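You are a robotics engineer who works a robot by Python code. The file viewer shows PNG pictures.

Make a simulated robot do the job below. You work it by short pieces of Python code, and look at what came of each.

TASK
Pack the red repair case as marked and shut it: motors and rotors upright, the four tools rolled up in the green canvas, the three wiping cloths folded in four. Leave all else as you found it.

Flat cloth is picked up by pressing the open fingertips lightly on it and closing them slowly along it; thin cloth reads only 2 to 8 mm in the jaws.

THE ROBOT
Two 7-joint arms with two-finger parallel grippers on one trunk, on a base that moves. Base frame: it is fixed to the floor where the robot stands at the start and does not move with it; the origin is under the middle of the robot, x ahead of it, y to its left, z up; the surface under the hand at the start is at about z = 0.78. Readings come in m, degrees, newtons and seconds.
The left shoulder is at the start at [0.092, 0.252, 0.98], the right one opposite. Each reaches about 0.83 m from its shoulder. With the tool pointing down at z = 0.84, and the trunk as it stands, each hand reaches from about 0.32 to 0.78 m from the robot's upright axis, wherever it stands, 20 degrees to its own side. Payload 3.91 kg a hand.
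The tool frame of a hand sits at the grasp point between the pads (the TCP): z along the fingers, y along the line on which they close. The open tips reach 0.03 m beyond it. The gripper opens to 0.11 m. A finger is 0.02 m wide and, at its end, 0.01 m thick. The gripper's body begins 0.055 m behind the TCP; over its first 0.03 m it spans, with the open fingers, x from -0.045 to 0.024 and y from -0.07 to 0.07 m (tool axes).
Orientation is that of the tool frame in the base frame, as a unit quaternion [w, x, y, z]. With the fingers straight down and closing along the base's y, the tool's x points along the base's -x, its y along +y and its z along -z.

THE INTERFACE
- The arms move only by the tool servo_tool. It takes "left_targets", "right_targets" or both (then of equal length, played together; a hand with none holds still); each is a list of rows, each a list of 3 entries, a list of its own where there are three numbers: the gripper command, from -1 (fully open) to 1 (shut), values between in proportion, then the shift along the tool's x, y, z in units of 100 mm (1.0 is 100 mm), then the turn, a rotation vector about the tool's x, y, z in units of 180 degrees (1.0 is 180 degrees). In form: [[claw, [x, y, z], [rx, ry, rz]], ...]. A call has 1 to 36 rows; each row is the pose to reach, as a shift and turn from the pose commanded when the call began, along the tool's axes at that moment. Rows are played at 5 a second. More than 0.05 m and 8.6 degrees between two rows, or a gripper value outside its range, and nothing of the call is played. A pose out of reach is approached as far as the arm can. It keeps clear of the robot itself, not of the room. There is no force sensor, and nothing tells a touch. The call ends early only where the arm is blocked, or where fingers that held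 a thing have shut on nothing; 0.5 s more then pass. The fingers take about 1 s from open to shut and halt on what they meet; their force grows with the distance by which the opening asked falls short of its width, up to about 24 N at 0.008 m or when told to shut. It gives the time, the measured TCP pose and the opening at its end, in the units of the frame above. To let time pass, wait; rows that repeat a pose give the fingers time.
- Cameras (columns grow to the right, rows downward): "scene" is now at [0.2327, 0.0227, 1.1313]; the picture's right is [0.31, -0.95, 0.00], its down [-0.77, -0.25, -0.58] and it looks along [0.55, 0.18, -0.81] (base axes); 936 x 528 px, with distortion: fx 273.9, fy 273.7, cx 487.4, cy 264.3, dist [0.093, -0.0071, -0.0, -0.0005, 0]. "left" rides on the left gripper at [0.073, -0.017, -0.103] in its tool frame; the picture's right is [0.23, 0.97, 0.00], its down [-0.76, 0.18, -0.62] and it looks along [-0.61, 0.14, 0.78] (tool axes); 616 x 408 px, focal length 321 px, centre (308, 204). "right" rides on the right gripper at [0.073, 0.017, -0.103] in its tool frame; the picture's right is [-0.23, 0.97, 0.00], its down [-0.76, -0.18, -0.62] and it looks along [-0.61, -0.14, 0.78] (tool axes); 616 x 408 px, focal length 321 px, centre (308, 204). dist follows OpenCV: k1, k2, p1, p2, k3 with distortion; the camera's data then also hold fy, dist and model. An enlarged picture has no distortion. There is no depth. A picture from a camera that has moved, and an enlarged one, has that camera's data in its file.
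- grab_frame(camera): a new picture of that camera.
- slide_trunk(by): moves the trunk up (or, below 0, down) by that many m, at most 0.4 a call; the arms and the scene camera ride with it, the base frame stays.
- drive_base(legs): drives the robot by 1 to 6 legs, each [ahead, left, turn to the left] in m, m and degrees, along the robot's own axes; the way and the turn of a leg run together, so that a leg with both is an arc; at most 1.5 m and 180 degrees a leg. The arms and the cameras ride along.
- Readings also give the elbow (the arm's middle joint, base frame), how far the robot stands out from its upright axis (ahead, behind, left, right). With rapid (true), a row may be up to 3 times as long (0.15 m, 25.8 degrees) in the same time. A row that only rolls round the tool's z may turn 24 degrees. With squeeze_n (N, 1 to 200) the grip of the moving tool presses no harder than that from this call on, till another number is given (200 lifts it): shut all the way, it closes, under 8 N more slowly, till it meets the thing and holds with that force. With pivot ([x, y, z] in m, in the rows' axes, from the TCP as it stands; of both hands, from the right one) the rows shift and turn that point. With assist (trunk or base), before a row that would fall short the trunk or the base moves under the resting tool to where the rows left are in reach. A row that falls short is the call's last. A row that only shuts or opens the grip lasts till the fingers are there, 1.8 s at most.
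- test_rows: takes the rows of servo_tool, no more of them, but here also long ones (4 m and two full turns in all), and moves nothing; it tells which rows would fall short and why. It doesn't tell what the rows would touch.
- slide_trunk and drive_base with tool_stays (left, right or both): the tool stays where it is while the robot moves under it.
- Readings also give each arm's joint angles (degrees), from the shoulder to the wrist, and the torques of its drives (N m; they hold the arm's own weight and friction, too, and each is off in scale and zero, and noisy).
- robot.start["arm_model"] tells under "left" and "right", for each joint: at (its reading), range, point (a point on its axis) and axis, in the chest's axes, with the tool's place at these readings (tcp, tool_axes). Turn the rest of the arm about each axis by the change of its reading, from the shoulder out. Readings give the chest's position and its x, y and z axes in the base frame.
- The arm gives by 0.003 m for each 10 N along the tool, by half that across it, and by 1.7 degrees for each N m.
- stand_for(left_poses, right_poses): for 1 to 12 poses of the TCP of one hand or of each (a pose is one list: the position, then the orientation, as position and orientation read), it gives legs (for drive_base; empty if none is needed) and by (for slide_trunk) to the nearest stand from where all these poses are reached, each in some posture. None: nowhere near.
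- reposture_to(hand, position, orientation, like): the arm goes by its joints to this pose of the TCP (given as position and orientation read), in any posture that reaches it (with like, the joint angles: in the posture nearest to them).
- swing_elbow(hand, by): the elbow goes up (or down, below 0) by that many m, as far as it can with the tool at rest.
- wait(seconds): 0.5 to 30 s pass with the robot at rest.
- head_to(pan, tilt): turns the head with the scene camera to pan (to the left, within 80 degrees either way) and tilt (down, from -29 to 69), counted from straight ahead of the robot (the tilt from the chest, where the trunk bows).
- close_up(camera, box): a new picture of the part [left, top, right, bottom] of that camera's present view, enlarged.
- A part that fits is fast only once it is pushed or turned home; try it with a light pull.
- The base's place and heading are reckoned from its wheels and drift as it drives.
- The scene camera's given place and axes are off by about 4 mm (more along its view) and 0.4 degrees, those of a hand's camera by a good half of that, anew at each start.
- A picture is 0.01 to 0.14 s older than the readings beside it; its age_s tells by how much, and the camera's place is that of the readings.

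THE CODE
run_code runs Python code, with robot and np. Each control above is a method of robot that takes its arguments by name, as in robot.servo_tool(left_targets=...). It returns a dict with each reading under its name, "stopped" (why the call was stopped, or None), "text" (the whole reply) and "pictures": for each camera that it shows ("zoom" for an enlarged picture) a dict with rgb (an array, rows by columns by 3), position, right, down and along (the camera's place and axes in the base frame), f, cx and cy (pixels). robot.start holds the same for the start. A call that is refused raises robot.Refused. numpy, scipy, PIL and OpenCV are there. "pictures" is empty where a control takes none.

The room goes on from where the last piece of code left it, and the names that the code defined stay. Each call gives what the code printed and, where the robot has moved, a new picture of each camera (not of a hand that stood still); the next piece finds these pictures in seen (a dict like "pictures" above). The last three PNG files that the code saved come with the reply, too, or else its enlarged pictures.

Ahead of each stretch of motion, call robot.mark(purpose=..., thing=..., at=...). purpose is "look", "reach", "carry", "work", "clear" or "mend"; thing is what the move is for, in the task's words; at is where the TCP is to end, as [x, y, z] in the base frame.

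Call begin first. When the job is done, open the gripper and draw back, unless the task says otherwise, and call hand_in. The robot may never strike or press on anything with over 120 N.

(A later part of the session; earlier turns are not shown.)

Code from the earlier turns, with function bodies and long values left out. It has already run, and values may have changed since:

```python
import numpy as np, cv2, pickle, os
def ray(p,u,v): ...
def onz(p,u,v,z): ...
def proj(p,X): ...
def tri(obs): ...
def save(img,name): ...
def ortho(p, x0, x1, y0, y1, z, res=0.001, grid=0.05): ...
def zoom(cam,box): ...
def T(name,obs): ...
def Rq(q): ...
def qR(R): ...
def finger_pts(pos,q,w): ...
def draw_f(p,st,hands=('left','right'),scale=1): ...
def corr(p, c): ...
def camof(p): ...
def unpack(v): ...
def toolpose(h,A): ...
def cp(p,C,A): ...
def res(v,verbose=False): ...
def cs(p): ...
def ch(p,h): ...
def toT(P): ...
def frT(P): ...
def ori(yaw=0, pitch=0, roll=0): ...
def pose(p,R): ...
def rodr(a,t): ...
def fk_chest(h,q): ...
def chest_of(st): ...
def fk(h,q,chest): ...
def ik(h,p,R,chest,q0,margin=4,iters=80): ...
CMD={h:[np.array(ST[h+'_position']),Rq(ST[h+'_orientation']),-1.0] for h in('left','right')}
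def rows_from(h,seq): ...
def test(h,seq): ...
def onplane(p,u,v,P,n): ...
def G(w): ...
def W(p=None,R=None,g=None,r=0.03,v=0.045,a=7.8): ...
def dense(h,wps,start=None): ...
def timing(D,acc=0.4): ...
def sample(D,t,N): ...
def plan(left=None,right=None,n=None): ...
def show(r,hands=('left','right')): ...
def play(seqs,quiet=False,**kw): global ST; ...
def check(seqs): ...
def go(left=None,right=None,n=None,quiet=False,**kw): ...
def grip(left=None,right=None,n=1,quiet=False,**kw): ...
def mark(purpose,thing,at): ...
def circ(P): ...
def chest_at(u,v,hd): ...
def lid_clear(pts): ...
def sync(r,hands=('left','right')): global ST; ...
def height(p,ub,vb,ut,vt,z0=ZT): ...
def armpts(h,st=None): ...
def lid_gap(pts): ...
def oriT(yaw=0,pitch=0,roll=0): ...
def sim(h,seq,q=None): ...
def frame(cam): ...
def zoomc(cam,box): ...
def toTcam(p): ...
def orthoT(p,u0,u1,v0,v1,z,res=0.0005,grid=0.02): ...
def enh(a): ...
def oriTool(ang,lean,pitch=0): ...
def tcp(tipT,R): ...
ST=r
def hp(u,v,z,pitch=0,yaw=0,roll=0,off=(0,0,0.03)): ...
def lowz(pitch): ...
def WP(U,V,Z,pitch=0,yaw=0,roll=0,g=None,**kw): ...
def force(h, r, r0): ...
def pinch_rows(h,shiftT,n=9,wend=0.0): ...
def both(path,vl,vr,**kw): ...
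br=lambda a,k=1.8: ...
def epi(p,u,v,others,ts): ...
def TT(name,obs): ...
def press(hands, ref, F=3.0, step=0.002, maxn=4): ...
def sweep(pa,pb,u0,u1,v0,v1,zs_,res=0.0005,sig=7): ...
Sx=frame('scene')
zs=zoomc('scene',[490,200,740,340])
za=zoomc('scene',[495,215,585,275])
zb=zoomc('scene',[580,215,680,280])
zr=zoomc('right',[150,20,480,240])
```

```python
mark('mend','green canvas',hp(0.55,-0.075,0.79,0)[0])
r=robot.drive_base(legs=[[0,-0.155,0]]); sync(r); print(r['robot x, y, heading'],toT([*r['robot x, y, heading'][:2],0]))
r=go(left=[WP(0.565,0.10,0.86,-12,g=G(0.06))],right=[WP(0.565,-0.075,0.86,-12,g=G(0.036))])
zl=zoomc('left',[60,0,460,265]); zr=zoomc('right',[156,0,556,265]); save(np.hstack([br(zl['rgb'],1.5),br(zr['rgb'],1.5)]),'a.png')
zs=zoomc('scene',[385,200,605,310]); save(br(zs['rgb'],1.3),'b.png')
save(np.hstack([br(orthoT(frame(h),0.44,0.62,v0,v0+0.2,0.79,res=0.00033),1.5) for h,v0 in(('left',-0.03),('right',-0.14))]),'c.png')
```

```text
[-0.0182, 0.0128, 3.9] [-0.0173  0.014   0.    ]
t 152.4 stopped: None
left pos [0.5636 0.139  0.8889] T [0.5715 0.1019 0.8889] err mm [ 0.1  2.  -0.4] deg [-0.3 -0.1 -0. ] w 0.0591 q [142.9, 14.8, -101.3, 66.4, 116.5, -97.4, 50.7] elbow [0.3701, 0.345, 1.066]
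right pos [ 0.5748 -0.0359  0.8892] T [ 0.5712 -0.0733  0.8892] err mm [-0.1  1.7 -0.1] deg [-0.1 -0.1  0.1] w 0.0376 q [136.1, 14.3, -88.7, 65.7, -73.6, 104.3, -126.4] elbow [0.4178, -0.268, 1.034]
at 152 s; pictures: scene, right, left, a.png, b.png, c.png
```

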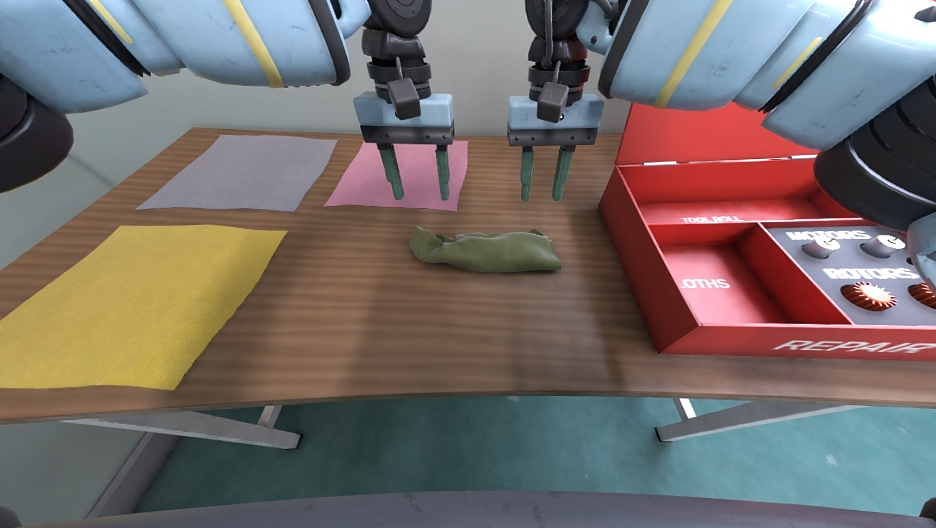

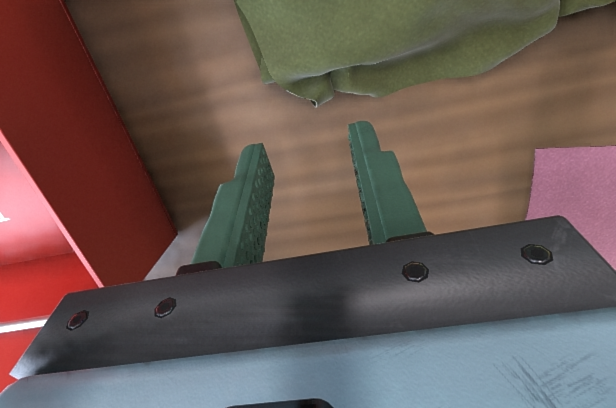

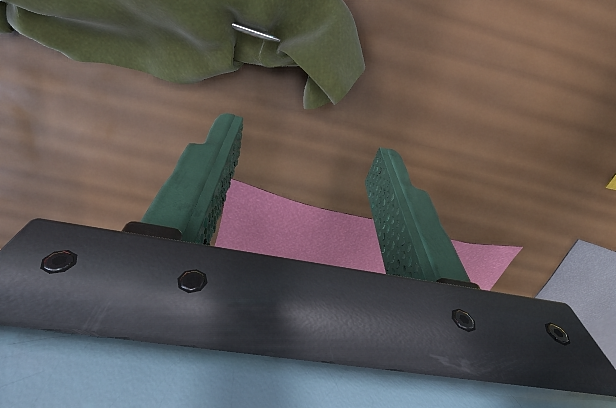

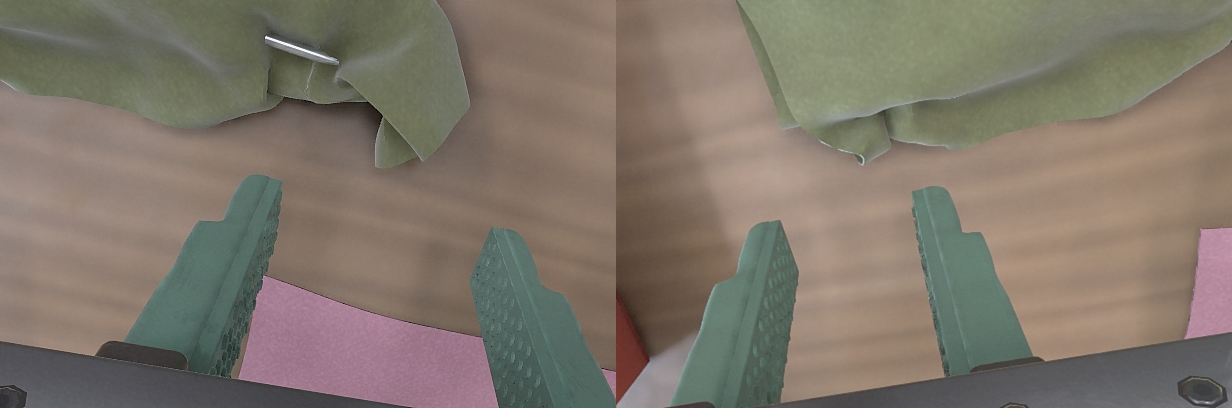

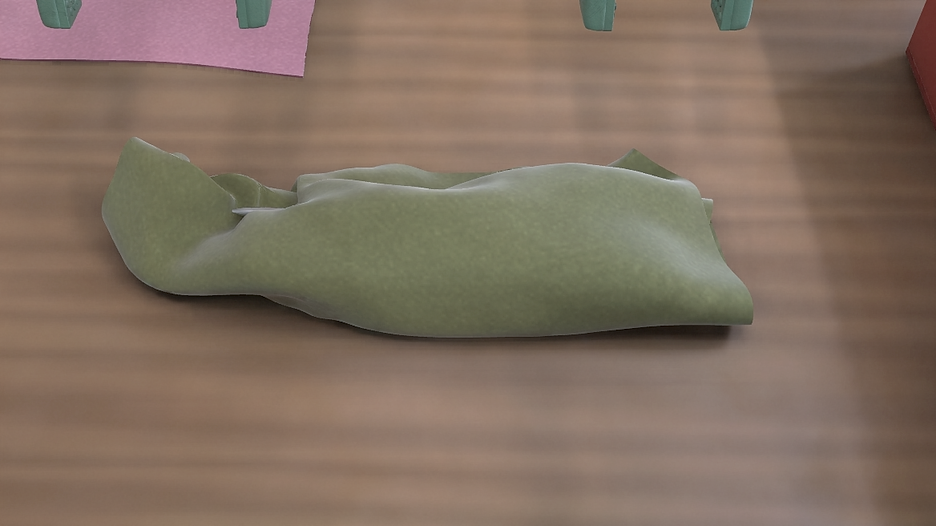

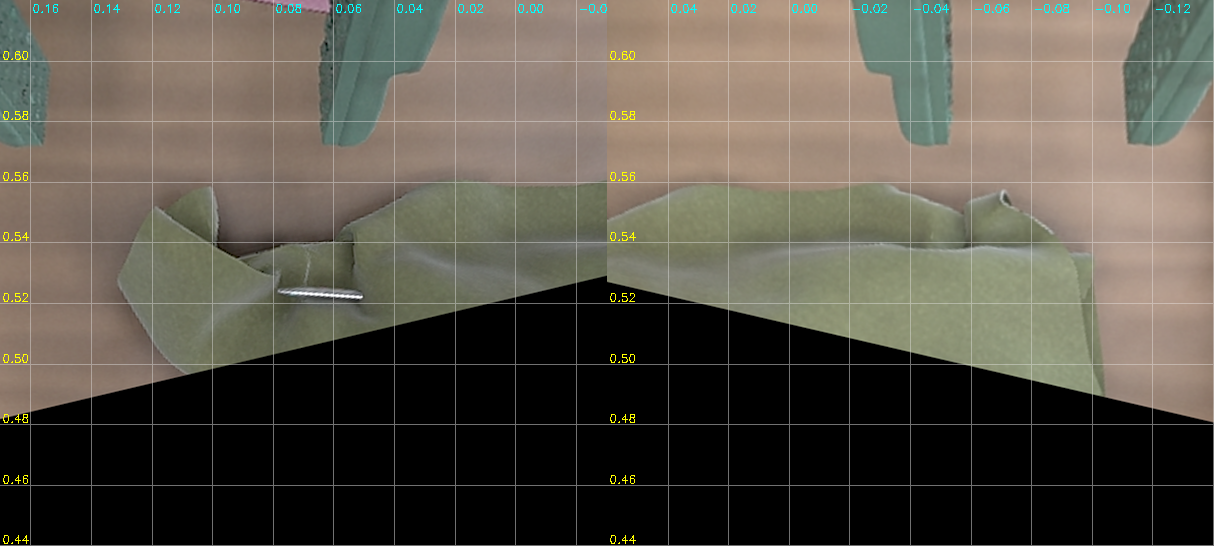

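```python
def resync(hands=('left','right')):
    for h in hands: CMD[h][0]=np.array(ST[h+'_position'])
resync()
r=go(left=[WP(0.548,0.112,0.81,-12,g=G(0.05),r=0.01,v=0.02),WP(0.548,0.112,0.7885,-12,v=0.01)],right=[WP(0.551,-0.07,0.81,-12,g=G(0.046),r=0.01,v=0.02),WP(0.551,-0.07,0.7905,-12,v=0.01)])
r0=ST
r=press(['left','right'],r0,F=2.5,step=0.003)
s={'left':pinch_rows('left',[0,0,0],n=8),'right':pinch_rows('right',[0,0,0],n=8)}
for h in s: s[h]=[(p+frT([0.00005*i,0,0]),R,g_) for i,(p,R,g_) in enumerate(s[h])]
r=play(s)
zl=zoomc('left',[100,20,500,285]); zr=zoomc('right',[116,20,516,285]); save(np.hstack([br(zl['rgb'],1.5),br(zr['rgb'],1.5)]),'a.png')
zs=zoomc('scene',[385,200,605,310]); save(br(zs['rgb'],1.3),'b.png')
```

```text
t 154.8 stopped: None
left pos [0.5461 0.1468 0.818 ] T [0.5545 0.1109 0.818 ] err mm [ 0.3 -1.1  0.2] deg [-0.2 -0.1  0.1] w 0.0511 q [138.5, 18.9, -105.0, 75.8, 113.5, -88.9, 53.8] elbow [0.37, 0.3679, 1.039]
right pos [ 0.5605 -0.0335  0.82  ] T [ 0.5571 -0.07    0.82  ] err mm [-0.1  0.   0.2] deg [-0.1 -0.1  0.1] w 0.0467 q [130.9, 16.7, -92.4, 72.8, -75.9, 96.8, -123.4] elbow [0.42, -0.2811, 1.0029]
left F [-0.7  0.4 -5.2] err z 3.7 cmd tip [0.548  0.112  0.7795]
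right F [ 0.   0.6 -4. ] err z 2.4 cmd tip [ 0.551  -0.07    0.7845]
t 164.2 stopped: None
left pos [0.5462 0.1446 0.8124] T [0.5545 0.1087 0.8124] err mm [ 0.1 -3.3  3.6] deg [-0.5 -0.1 -0.1] w 0.0021 q [137.6, 18.8, -104.7, 75.7, 113.0, -88.4, 53.5] elbow [0.371, 0.3679, 1.035]
right pos [ 0.5604 -0.0336  0.8162] T [ 0.557  -0.0701  0.8162] err mm [-0.6 -0.1  2.4] deg [ 0.1 -0.1  0.1] w 0.0021 q [130.5, 16.8, -92.4, 73.0, -76.2, 96.4, -123.3] elbow [0.4201, -0.2822, 1.0011]
at 165 s; pictures: scene, right, left, a.png, b.png
```

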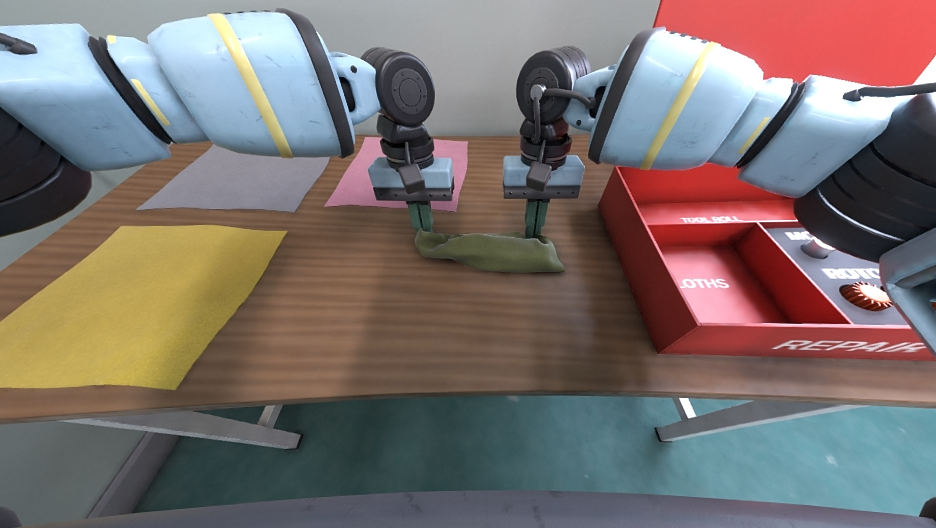

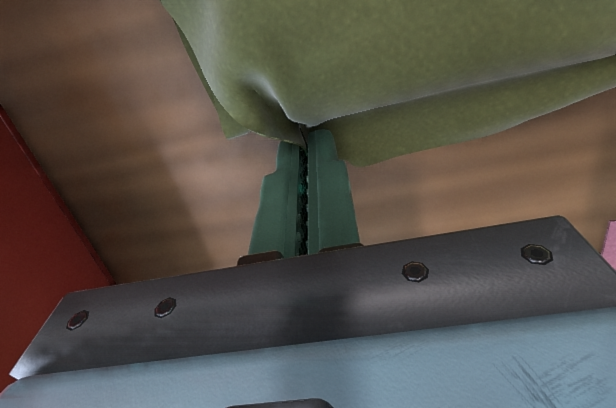

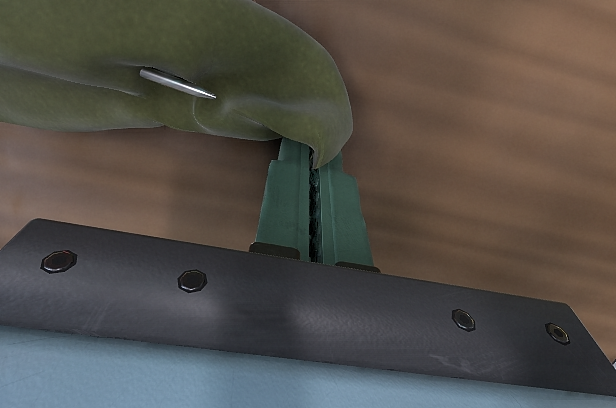

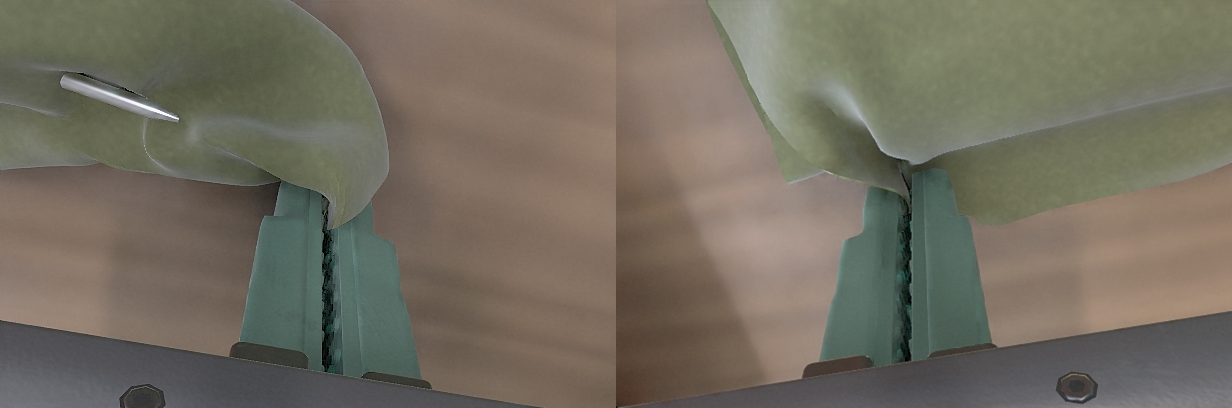

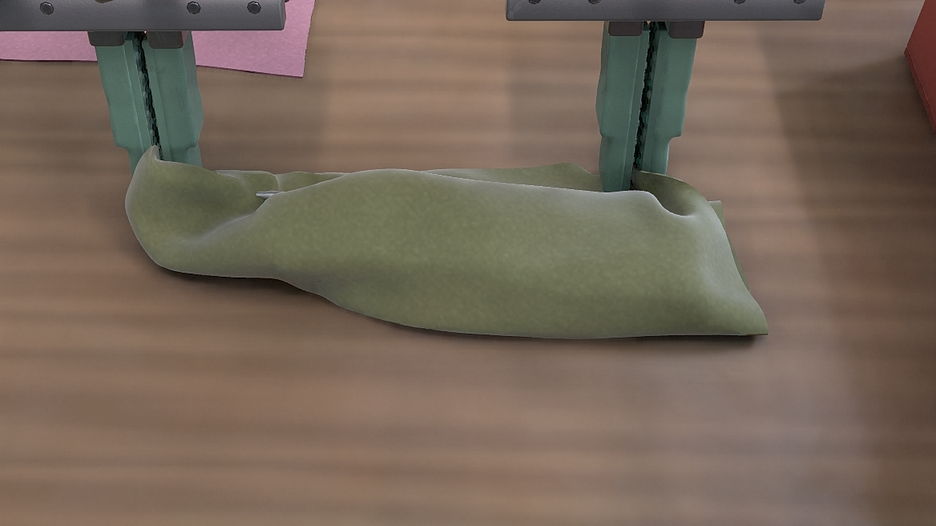

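```python
mark('mend','green canvas',hp(0.51,-0.07,0.85,0)[0])
r=go(left=[WP(0.546,0.107,0.81,-10,r=0.015,v=0.01),WP(0.52,0.107,0.85,0,v=0.012)],right=[WP(0.548,-0.068,0.812,-10,r=0.015,v=0.01),WP(0.52,-0.068,0.85,0,v=0.012)])
zl=zoomc('left',[20,0,480,305]); zr=zoomc('right',[136,0,596,305]); save(np.hstack([br(zl['rgb'],1.6),br(zr['rgb'],1.6)]),'a.png')
zs=zoomc('scene',[375,180,615,315]); save(br(zs['rgb'],1.4),'b.png')
```

```text
t 167.3 stopped: None
left pos [0.5125 0.1394 0.8805] T [0.5205 0.1057 0.8805] err mm [ 0.6 -1.3  0.5] deg [-0.   0.1 -0.1] w 0.0023 q [147.6, 24.6, -102.8, 93.6, 108.7, -85.3, 66.1] elbow [0.345, 0.398, 1.0858]
right pos [ 0.5231 -0.0341  0.8802] T [ 0.5198 -0.0681  0.8802] err mm [-0.2 -0.2  0.2] deg [ 0.1  0.  -0.1] w 0.0021 q [137.7, 23.3, -89.4, 92.5, -79.7, 94.4, -110.2] elbow [0.4071, -0.3191, 1.0409]
at 167 s; pictures: scene, right, left, a.png, b.png
```

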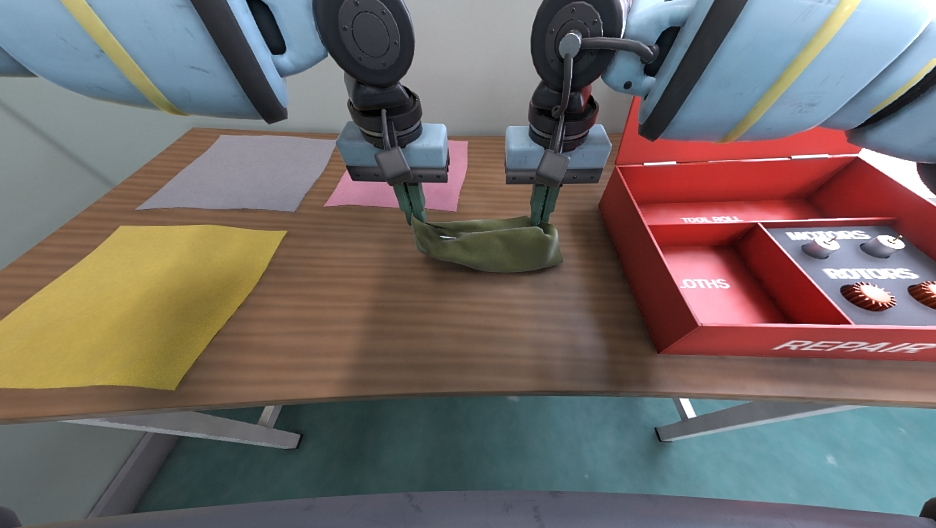

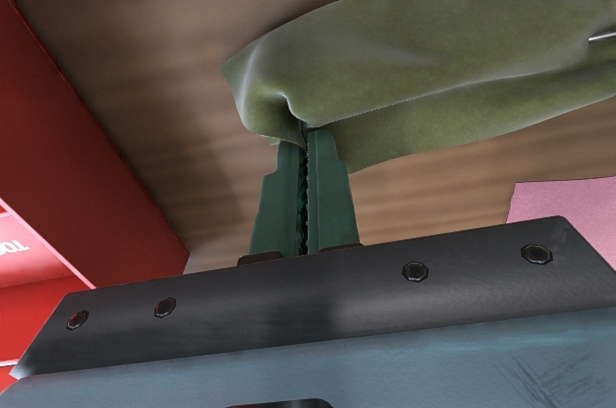

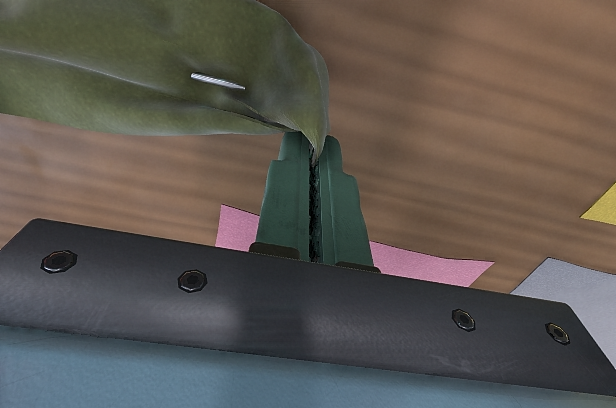

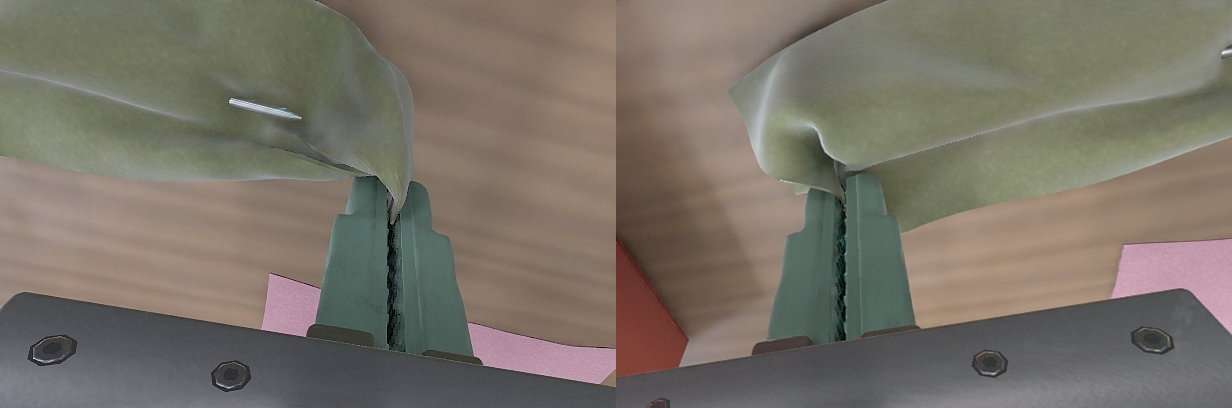

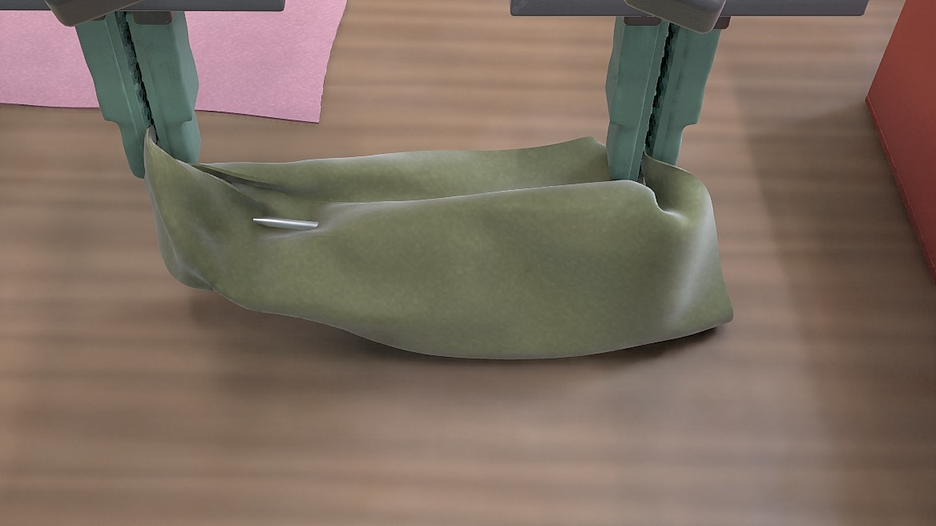

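```python
za=zoomc('left',[165,45,275,118]); save(br(za['rgb'],1.5),'a.png')
zb=zoomc('scene',[415,215,495,260]); save(br(zb['rgb'],1.5),'b.png')
TT('tip',[(zl,301,118),(zs,253,219)]); TT('hole',[(zl,230,101),(zs,318,226),(zr,606,56)])
```

```text
tip [0.5009 0.0756 0.8405] [0.0021 0.0021]
hole [0.5018 0.0524 0.8375] [0.0019 0.0026 0.0015]
at 167 s; pictures: a.png, b.png
```

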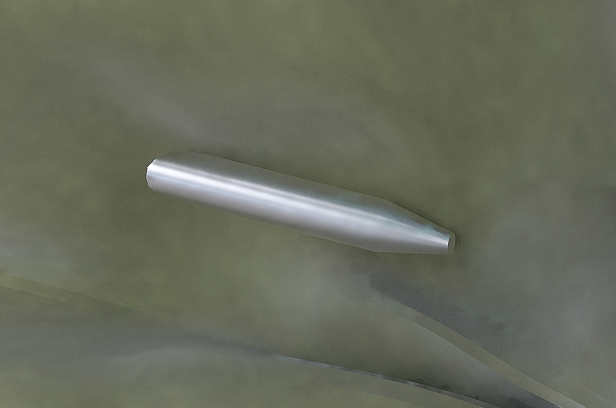

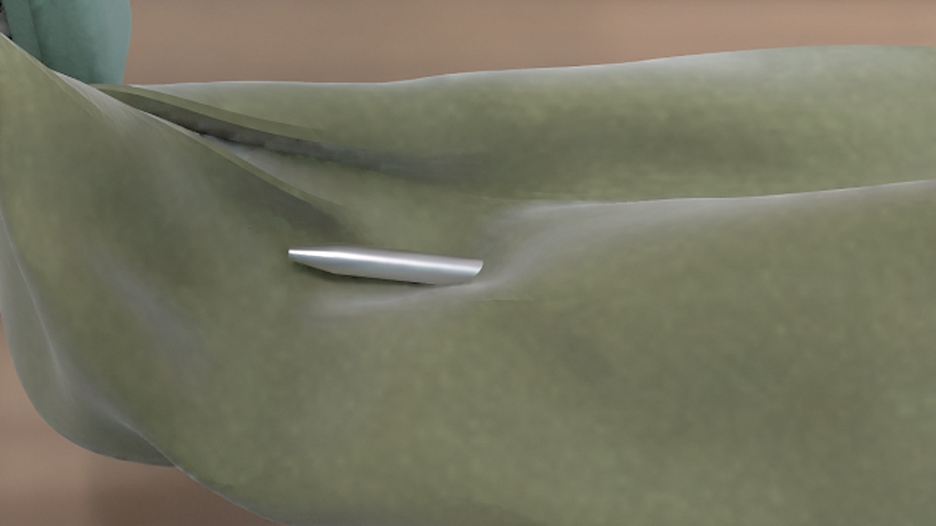

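```python
mark('mend','green canvas',hp(0.53,0.12,0.83,0)[0])
r=go(left=[WP(0.535,0.112,0.815,0,r=0.015,v=0.015),WP(0.54,0.118,0.792,0,v=0.01)],right=[WP(0.535,-0.063,0.82,-4,r=0.015,v=0.015),WP(0.535,-0.057,0.805,-6,v=0.01)])
r=go(left=[WP(0.541,0.122,0.795,0,g=G(0.022),r=0.003,v=0.003),WP(0.55,0.122,0.825,0,r=0.01,v=0.015),WP(0.53,0.115,0.845,0,g=G(0.022),v=0.015)])
zl=zoomc('left',[60,20,460,285]); save(br(zl['rgb'],1.6),'a.png')
zs=zoomc('scene',[385,200,605,310]); save(br(zs['rgb'],1.4),'b.png')
```

```text
t 169.0 stopped: None
left pos [0.5316 0.1523 0.8223] T [0.5404 0.1173 0.8223] err mm [ 0.4 -0.7  0.3] deg [-0.   0.2 -0.1] w 0.0023 q [142.4, 24.7, -106.4, 91.4, 104.3, -80.3, 63.4] elbow [0.353, 0.4, 1.057]
right pos [ 0.5407 -0.0219  0.8348] T [ 0.5381 -0.0571  0.8348] err mm [-0.  -0.1 -0. ] deg [ 0.1  0.1 -0.1] w 0.0021 q [132.5, 18.9, -90.9, 82.9, -79.2, 94.1, -115.6] elbow [0.417, -0.294, 1.013]
t 171.0 stopped: None
left pos [0.5216 0.1484 0.8751] T [0.5302 0.1141 0.8751] err mm [ 0.2 -0.9  0.1] deg [ 0.1  0.1 -0.1] w 0.0222 q [147.2, 25.0, -103.9, 92.1, 108.5, -84.7, 63.9] elbow [0.345, 0.4, 1.084]
at 172 s; pictures: scene, right, left, a.png, b.png
```

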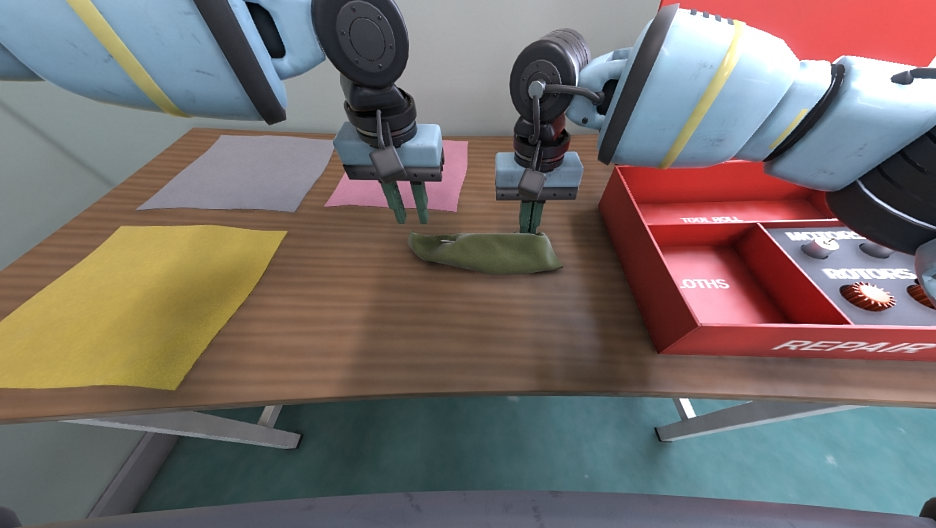

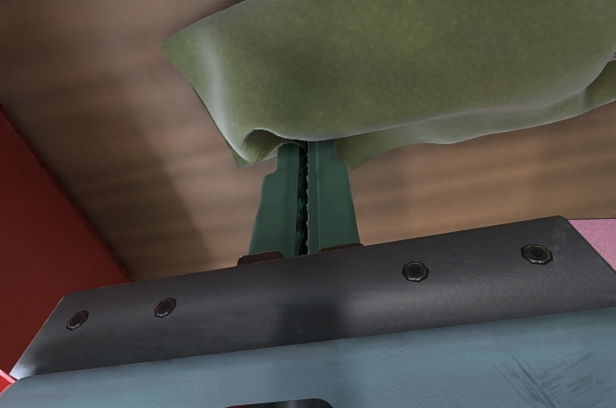

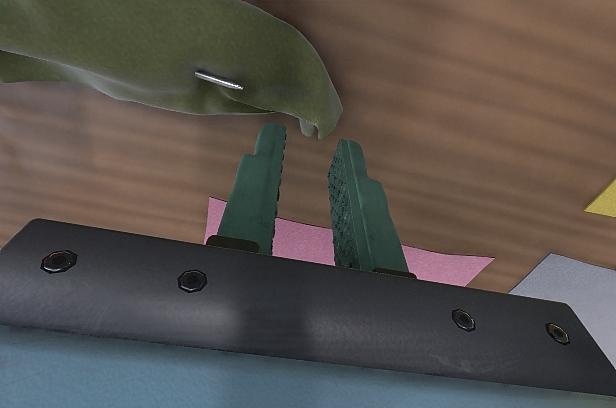

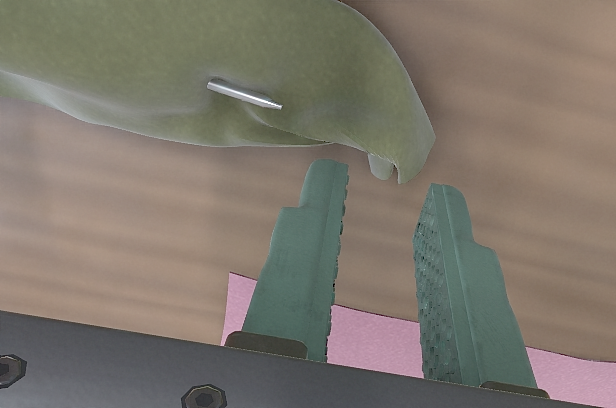

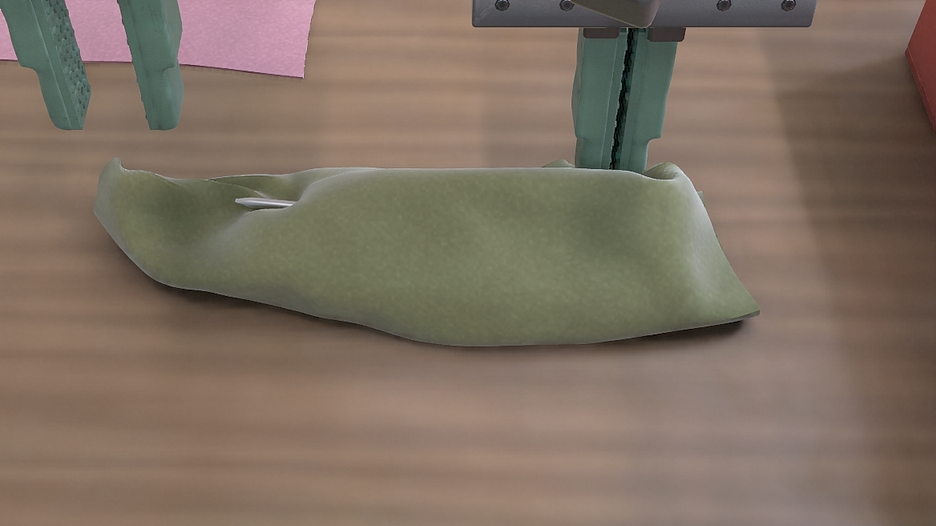

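```python
tipT=TT('tip',[(zl,281,107),(zs,235,200)]); TT('hole',[(zl,209,83),(zs,297,204)])
TT('corner',[(zl,400,183),(zs,118,159)])
for z in(0.80,0.805,0.81,0.815): print(z,toT(onz(zl,281,107,z)),toT(onz(zl,209,83,z)))
# true vs told for the left hand
zz=zoomc('scene',[375,190,455,240]); save(draw_f(zz,ST,['left']),'a.png')
```

```text
tip [0.5206 0.0803 0.8106] [0.002 0.002]
hole [0.518  0.057  0.8111] [0.0018 0.0018]
corner [0.5353 0.1246 0.8171] [0.0023 0.0023]
0.8 [0.5259 0.0773 0.8   ] [0.5234 0.0526 0.8   ]
0.805 [0.524  0.0779 0.805 ] [0.5215 0.0539 0.805 ]
0.81 [0.5221 0.0785 0.81  ] [0.5197 0.0552 0.81  ]
0.815 [0.5202 0.0791 0.815 ] [0.5179 0.0566 0.815 ]
at 175 s; pictures: a.png
```

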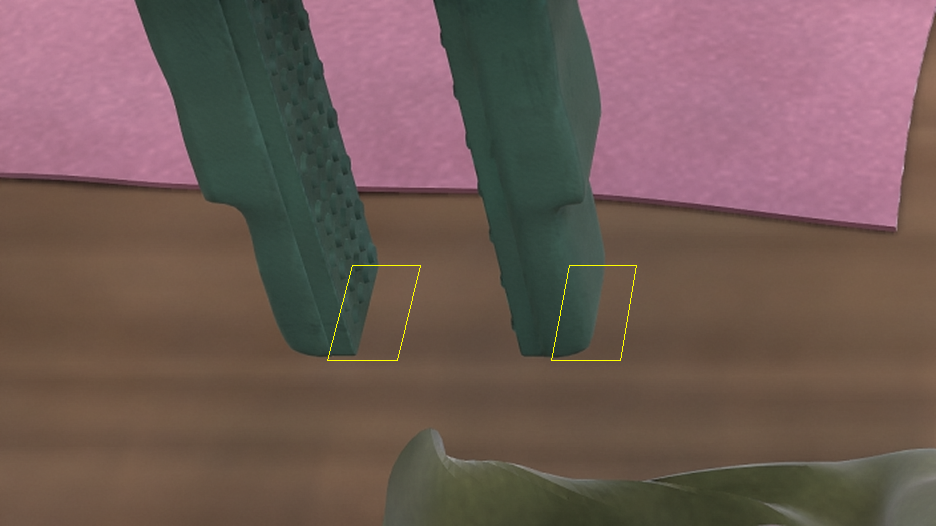

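```python
Rr=oriT(0,0,-15); yv=Rr.apply([0,1,0]); zv=Rr.apply([0,0,1])
def pinpose(P,w): return frT(P)-zv*0.03-yv*(w/2+0.004)
P=np.array([0.523,0.102,0.7865])
mark('mend','yellow screwdriver',pinpose(P,0.038))
r=go(left=[W(pinpose(P,0.002)-zv*0.045,Rr,G(0.002),r=0.008,v=0.015),W(pinpose(P,0.002),v=0.012)])
r0=ST
r=press(['left'],r0,F=3,step=0.002,maxn=3)
P=toT(CMD['left'][0]+zv*0.03+yv*0.005)
zl=zoomc('left',[140,40,440,240]); save(br(zl['rgb'],1.6),'a.png')
zs=zoomc('scene',[395,205,505,275]); save(br(zs['rgb'],1.4),'b.png')
```

```text
t 177.2 stopped: None
left pos [0.5153 0.1368 0.8177] T [0.5231 0.1029 0.8177] err mm [ 0.3 -2.   0.9] deg [ 0.   0.3 -0.1] w 0.0013 q [138.7, 32.1, -102.5, 98.4, 106.2, -69.3, 62.9] elbow [0.338, 0.438, 1.036]
left F [ 1.2 -3.  -3.1] err z 1.6 cmd tip [0.523  0.0972 0.7858]
at 178 s; pictures: scene, left, a.png, b.png
```

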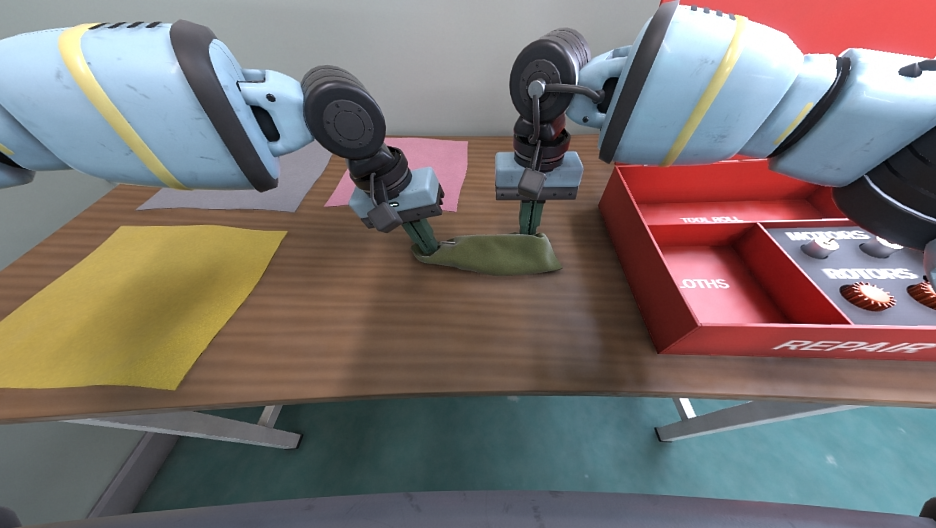

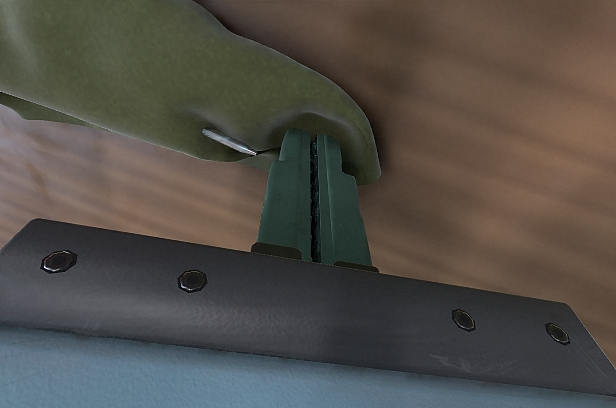

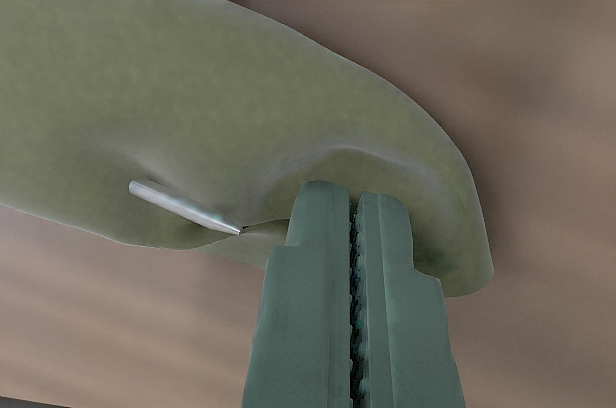

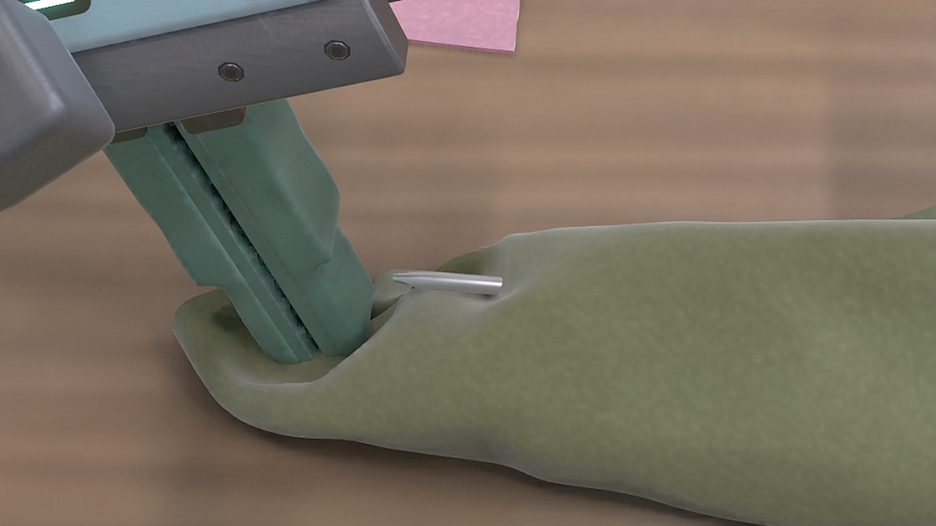

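```python
OFF={'left':frT([0.001,0.0055,0.001]),'right':frT([0.0,0.0,-0.001])}
def true(p,h):
    q=dict(p); q['position']=p['position']+OFF[h]; return q
tp=TT('tip',[(true(zl,'left'),241,230),(zs,393,277)]); ho=TT('hole',[(true(zl,'left'),130,186),(zs,501,285)])
print('told',tp-toT(OFF['left']),ho-toT(OFF['left']),P)
```

```text
tip [0.5229 0.0833 0.8034] [0.0005 0.0005]
hole [0.5206 0.0593 0.804 ] [0.0011 0.0011]
told [0.5219 0.0778 0.8024] [0.5196 0.0538 0.803 ] [0.523  0.102  0.7845]
at 178 s; pictures: none, as the robot has not moved
```

```python
seq=[]
for t in np.linspace(0,1,11)[1:]:
    Rr=oriT(0,0,-15+5*t); yv=Rr.apply([0,1,0]); zv=Rr.apply([0,0,1]); w=0.002+0.037*t
    seq.append((pinpose(P,w),Rr,G(w)))
print(check({'left':seq}))
r=play({'left':seq})
zl=zoomc('left',[100,30,440,255]); save(br(zl['rgb'],1.6),'a.png')
zs=zoomc('scene',[395,205,525,285]); save(br(zs['rgb'],1.4),'b.png')
```

```text
every row is in reach
t 184.1 stopped: None
left pos [0.516  0.1173 0.8195] T [0.5226 0.0834 0.8195] err mm [-0.4 -0.7  1.4] deg [-0.2  0.2  0. ] w 0.0388 q [139.8, 26.7, -103.1, 95.9, 105.3, -72.5, 66.2] elbow [0.3522, 0.4101, 1.0449]
at 185 s; pictures: scene, left, a.png, b.png
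```

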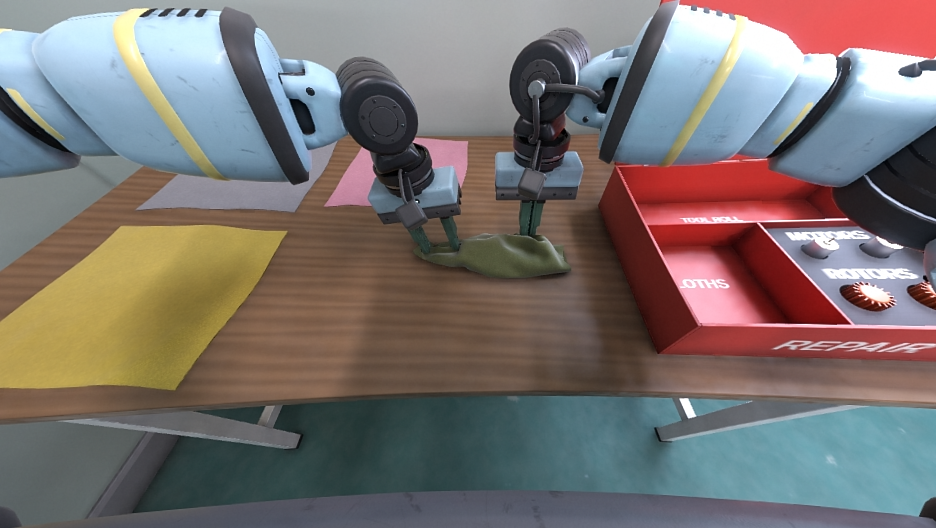

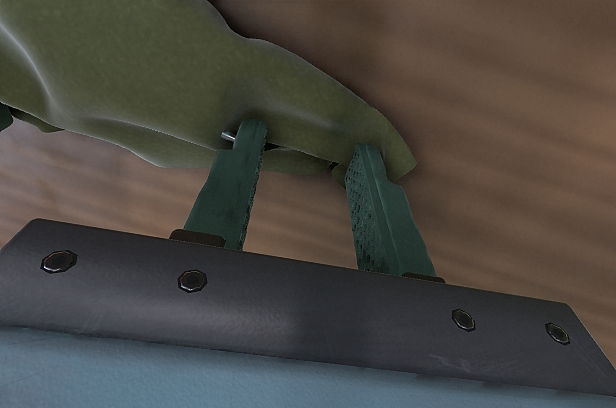

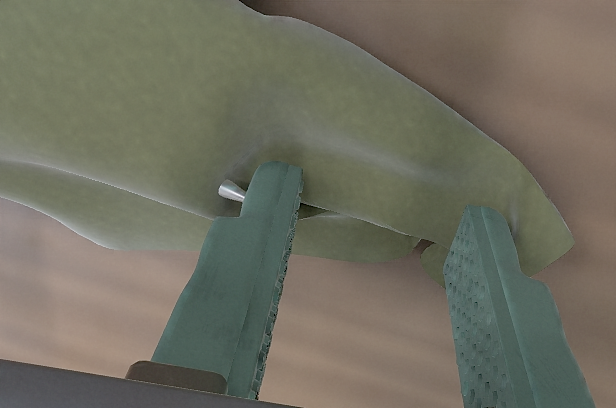

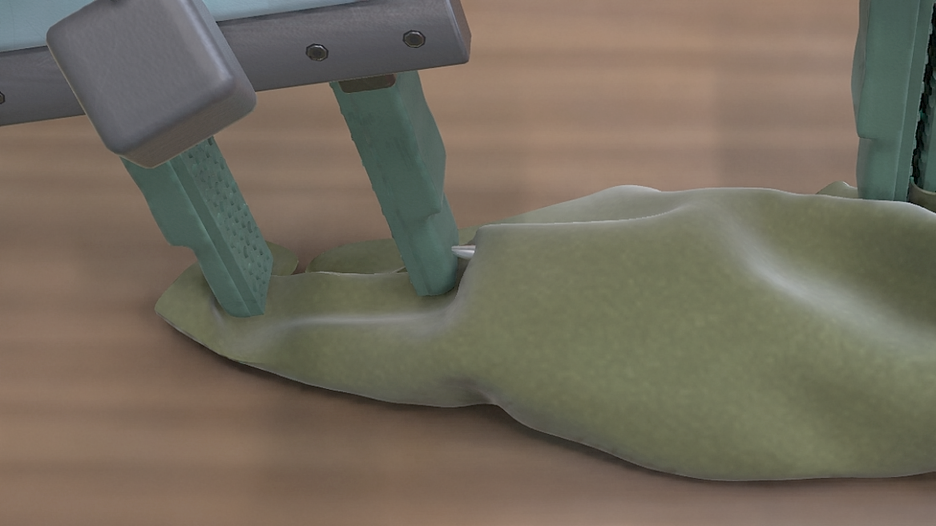

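```python
seq=[]
for t in np.linspace(0,1,5)[1:]:
    Rr=oriT(0,0,-10-2.5*t); yv=Rr.apply([0,1,0]); zv=Rr.apply([0,0,1]); w=0.039+0.012*t
    seq.append((pinpose(P,w),Rr,G(w)))
r=play({'left':seq})
zl=zoomc('left',[100,30,440,255]); save(br(zl['rgb'],1.6),'a.png')
zs=zoomc('scene',[395,205,525,285]); save(br(zs['rgb'],1.4),'b.png')
```

```text
t 185.6 stopped: None
left pos [0.5166 0.112  0.8212] T [0.5228 0.0781 0.8212] err mm [-0.1 -1.6  1. ] deg [0.1 0.2 0. ] w 0.0509 q [139.1, 27.1, -102.2, 96.1, 105.6, -71.2, 66.0] elbow [0.3512, 0.4119, 1.0411]
at 186 s; pictures: scene, left, a.png, b.png
```

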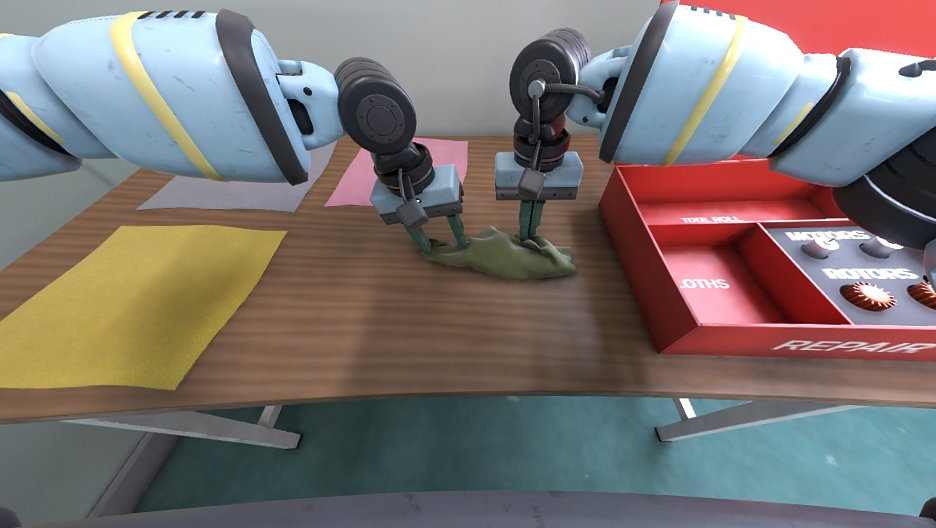

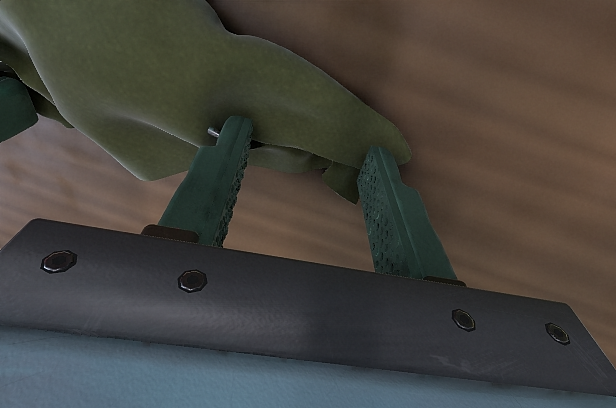

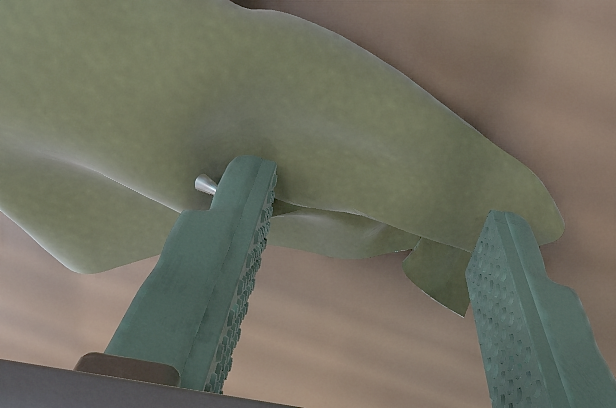

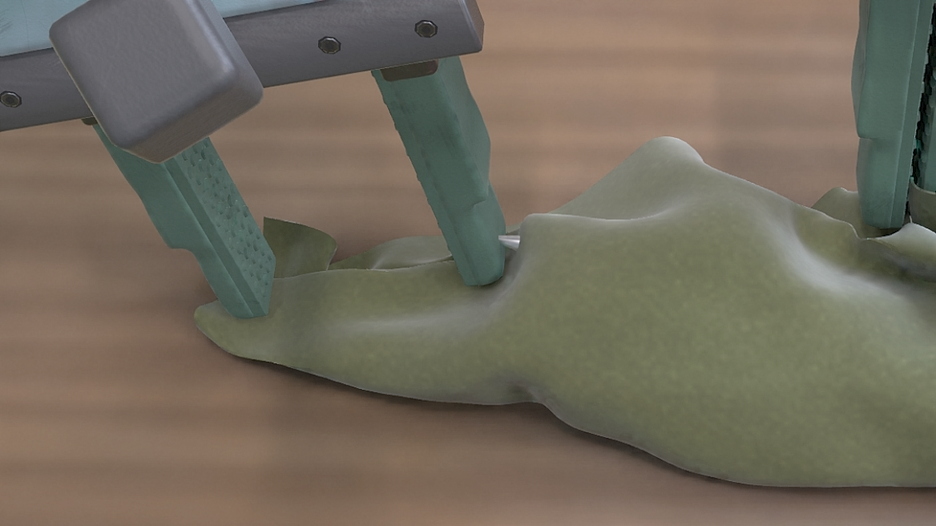

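```python
c=TT('corner',[(true(zl,'left'),466,316),(zs,265,218)])-toT(OFF['left']); print(c)
print(TT('corner2',[(true(zl,'left'),402,266),(zs,335,238)])-toT(OFF['left']))
mark('mend','green canvas',hp(c[0],c[1],0.79,-10)[0])
r=go(left=[W(CMD['left'][0]+frT([0,0.008,0.03]),r=0.012,v=0.015),WP(0.556,0.098,0.83,-10,g=G(0.04),v=0.02)],right=[WP(0.537,-0.07,0.81,-6,v=0.01)])
zl=zoomc('left',[60,20,460,285]); save(br(zl['rgb'],1.6),'a.png')
zs=zoomc('scene',[385,200,605,310]); save(br(zs['rgb'],1.4),'b.png')
save(br(orthoT(frame('left'),0.48,0.60,-0.03,0.15,0.787,res=0.00025),1.6),'c.png')
```

```text
corner [0.5485 0.108  0.7841] [0.0002 0.0002]
[0.5475 0.1025 0.7831]
corner2 [0.5341 0.0866 0.792 ] [0. 0.]
[0.5331 0.0811 0.791 ]
t 187.7 stopped: None
left pos [0.5539 0.1336 0.8603] T [0.5614 0.0972 0.8603] err mm [ 0.3 -0.8  0.8] deg [-0.1 -0.   0.3] w 0.0412 q [142.2, 16.5, -103.4, 73.0, 114.9, -91.8, 54.3] elbow [0.3691, 0.3542, 1.06]
right pos [ 0.5433 -0.0352  0.8403] T [ 0.5398 -0.0706  0.8403] err mm [-0.3 -0.6  0.5] deg [ 0.1  0.1 -0.1] w 0.0021 q [134.0, 20.7, -92.1, 83.7, -77.9, 93.9, -116.8] elbow [0.4142, -0.3039, 1.019]
at 189 s; pictures: scene, right, left, a.png, b.png, c.png
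```

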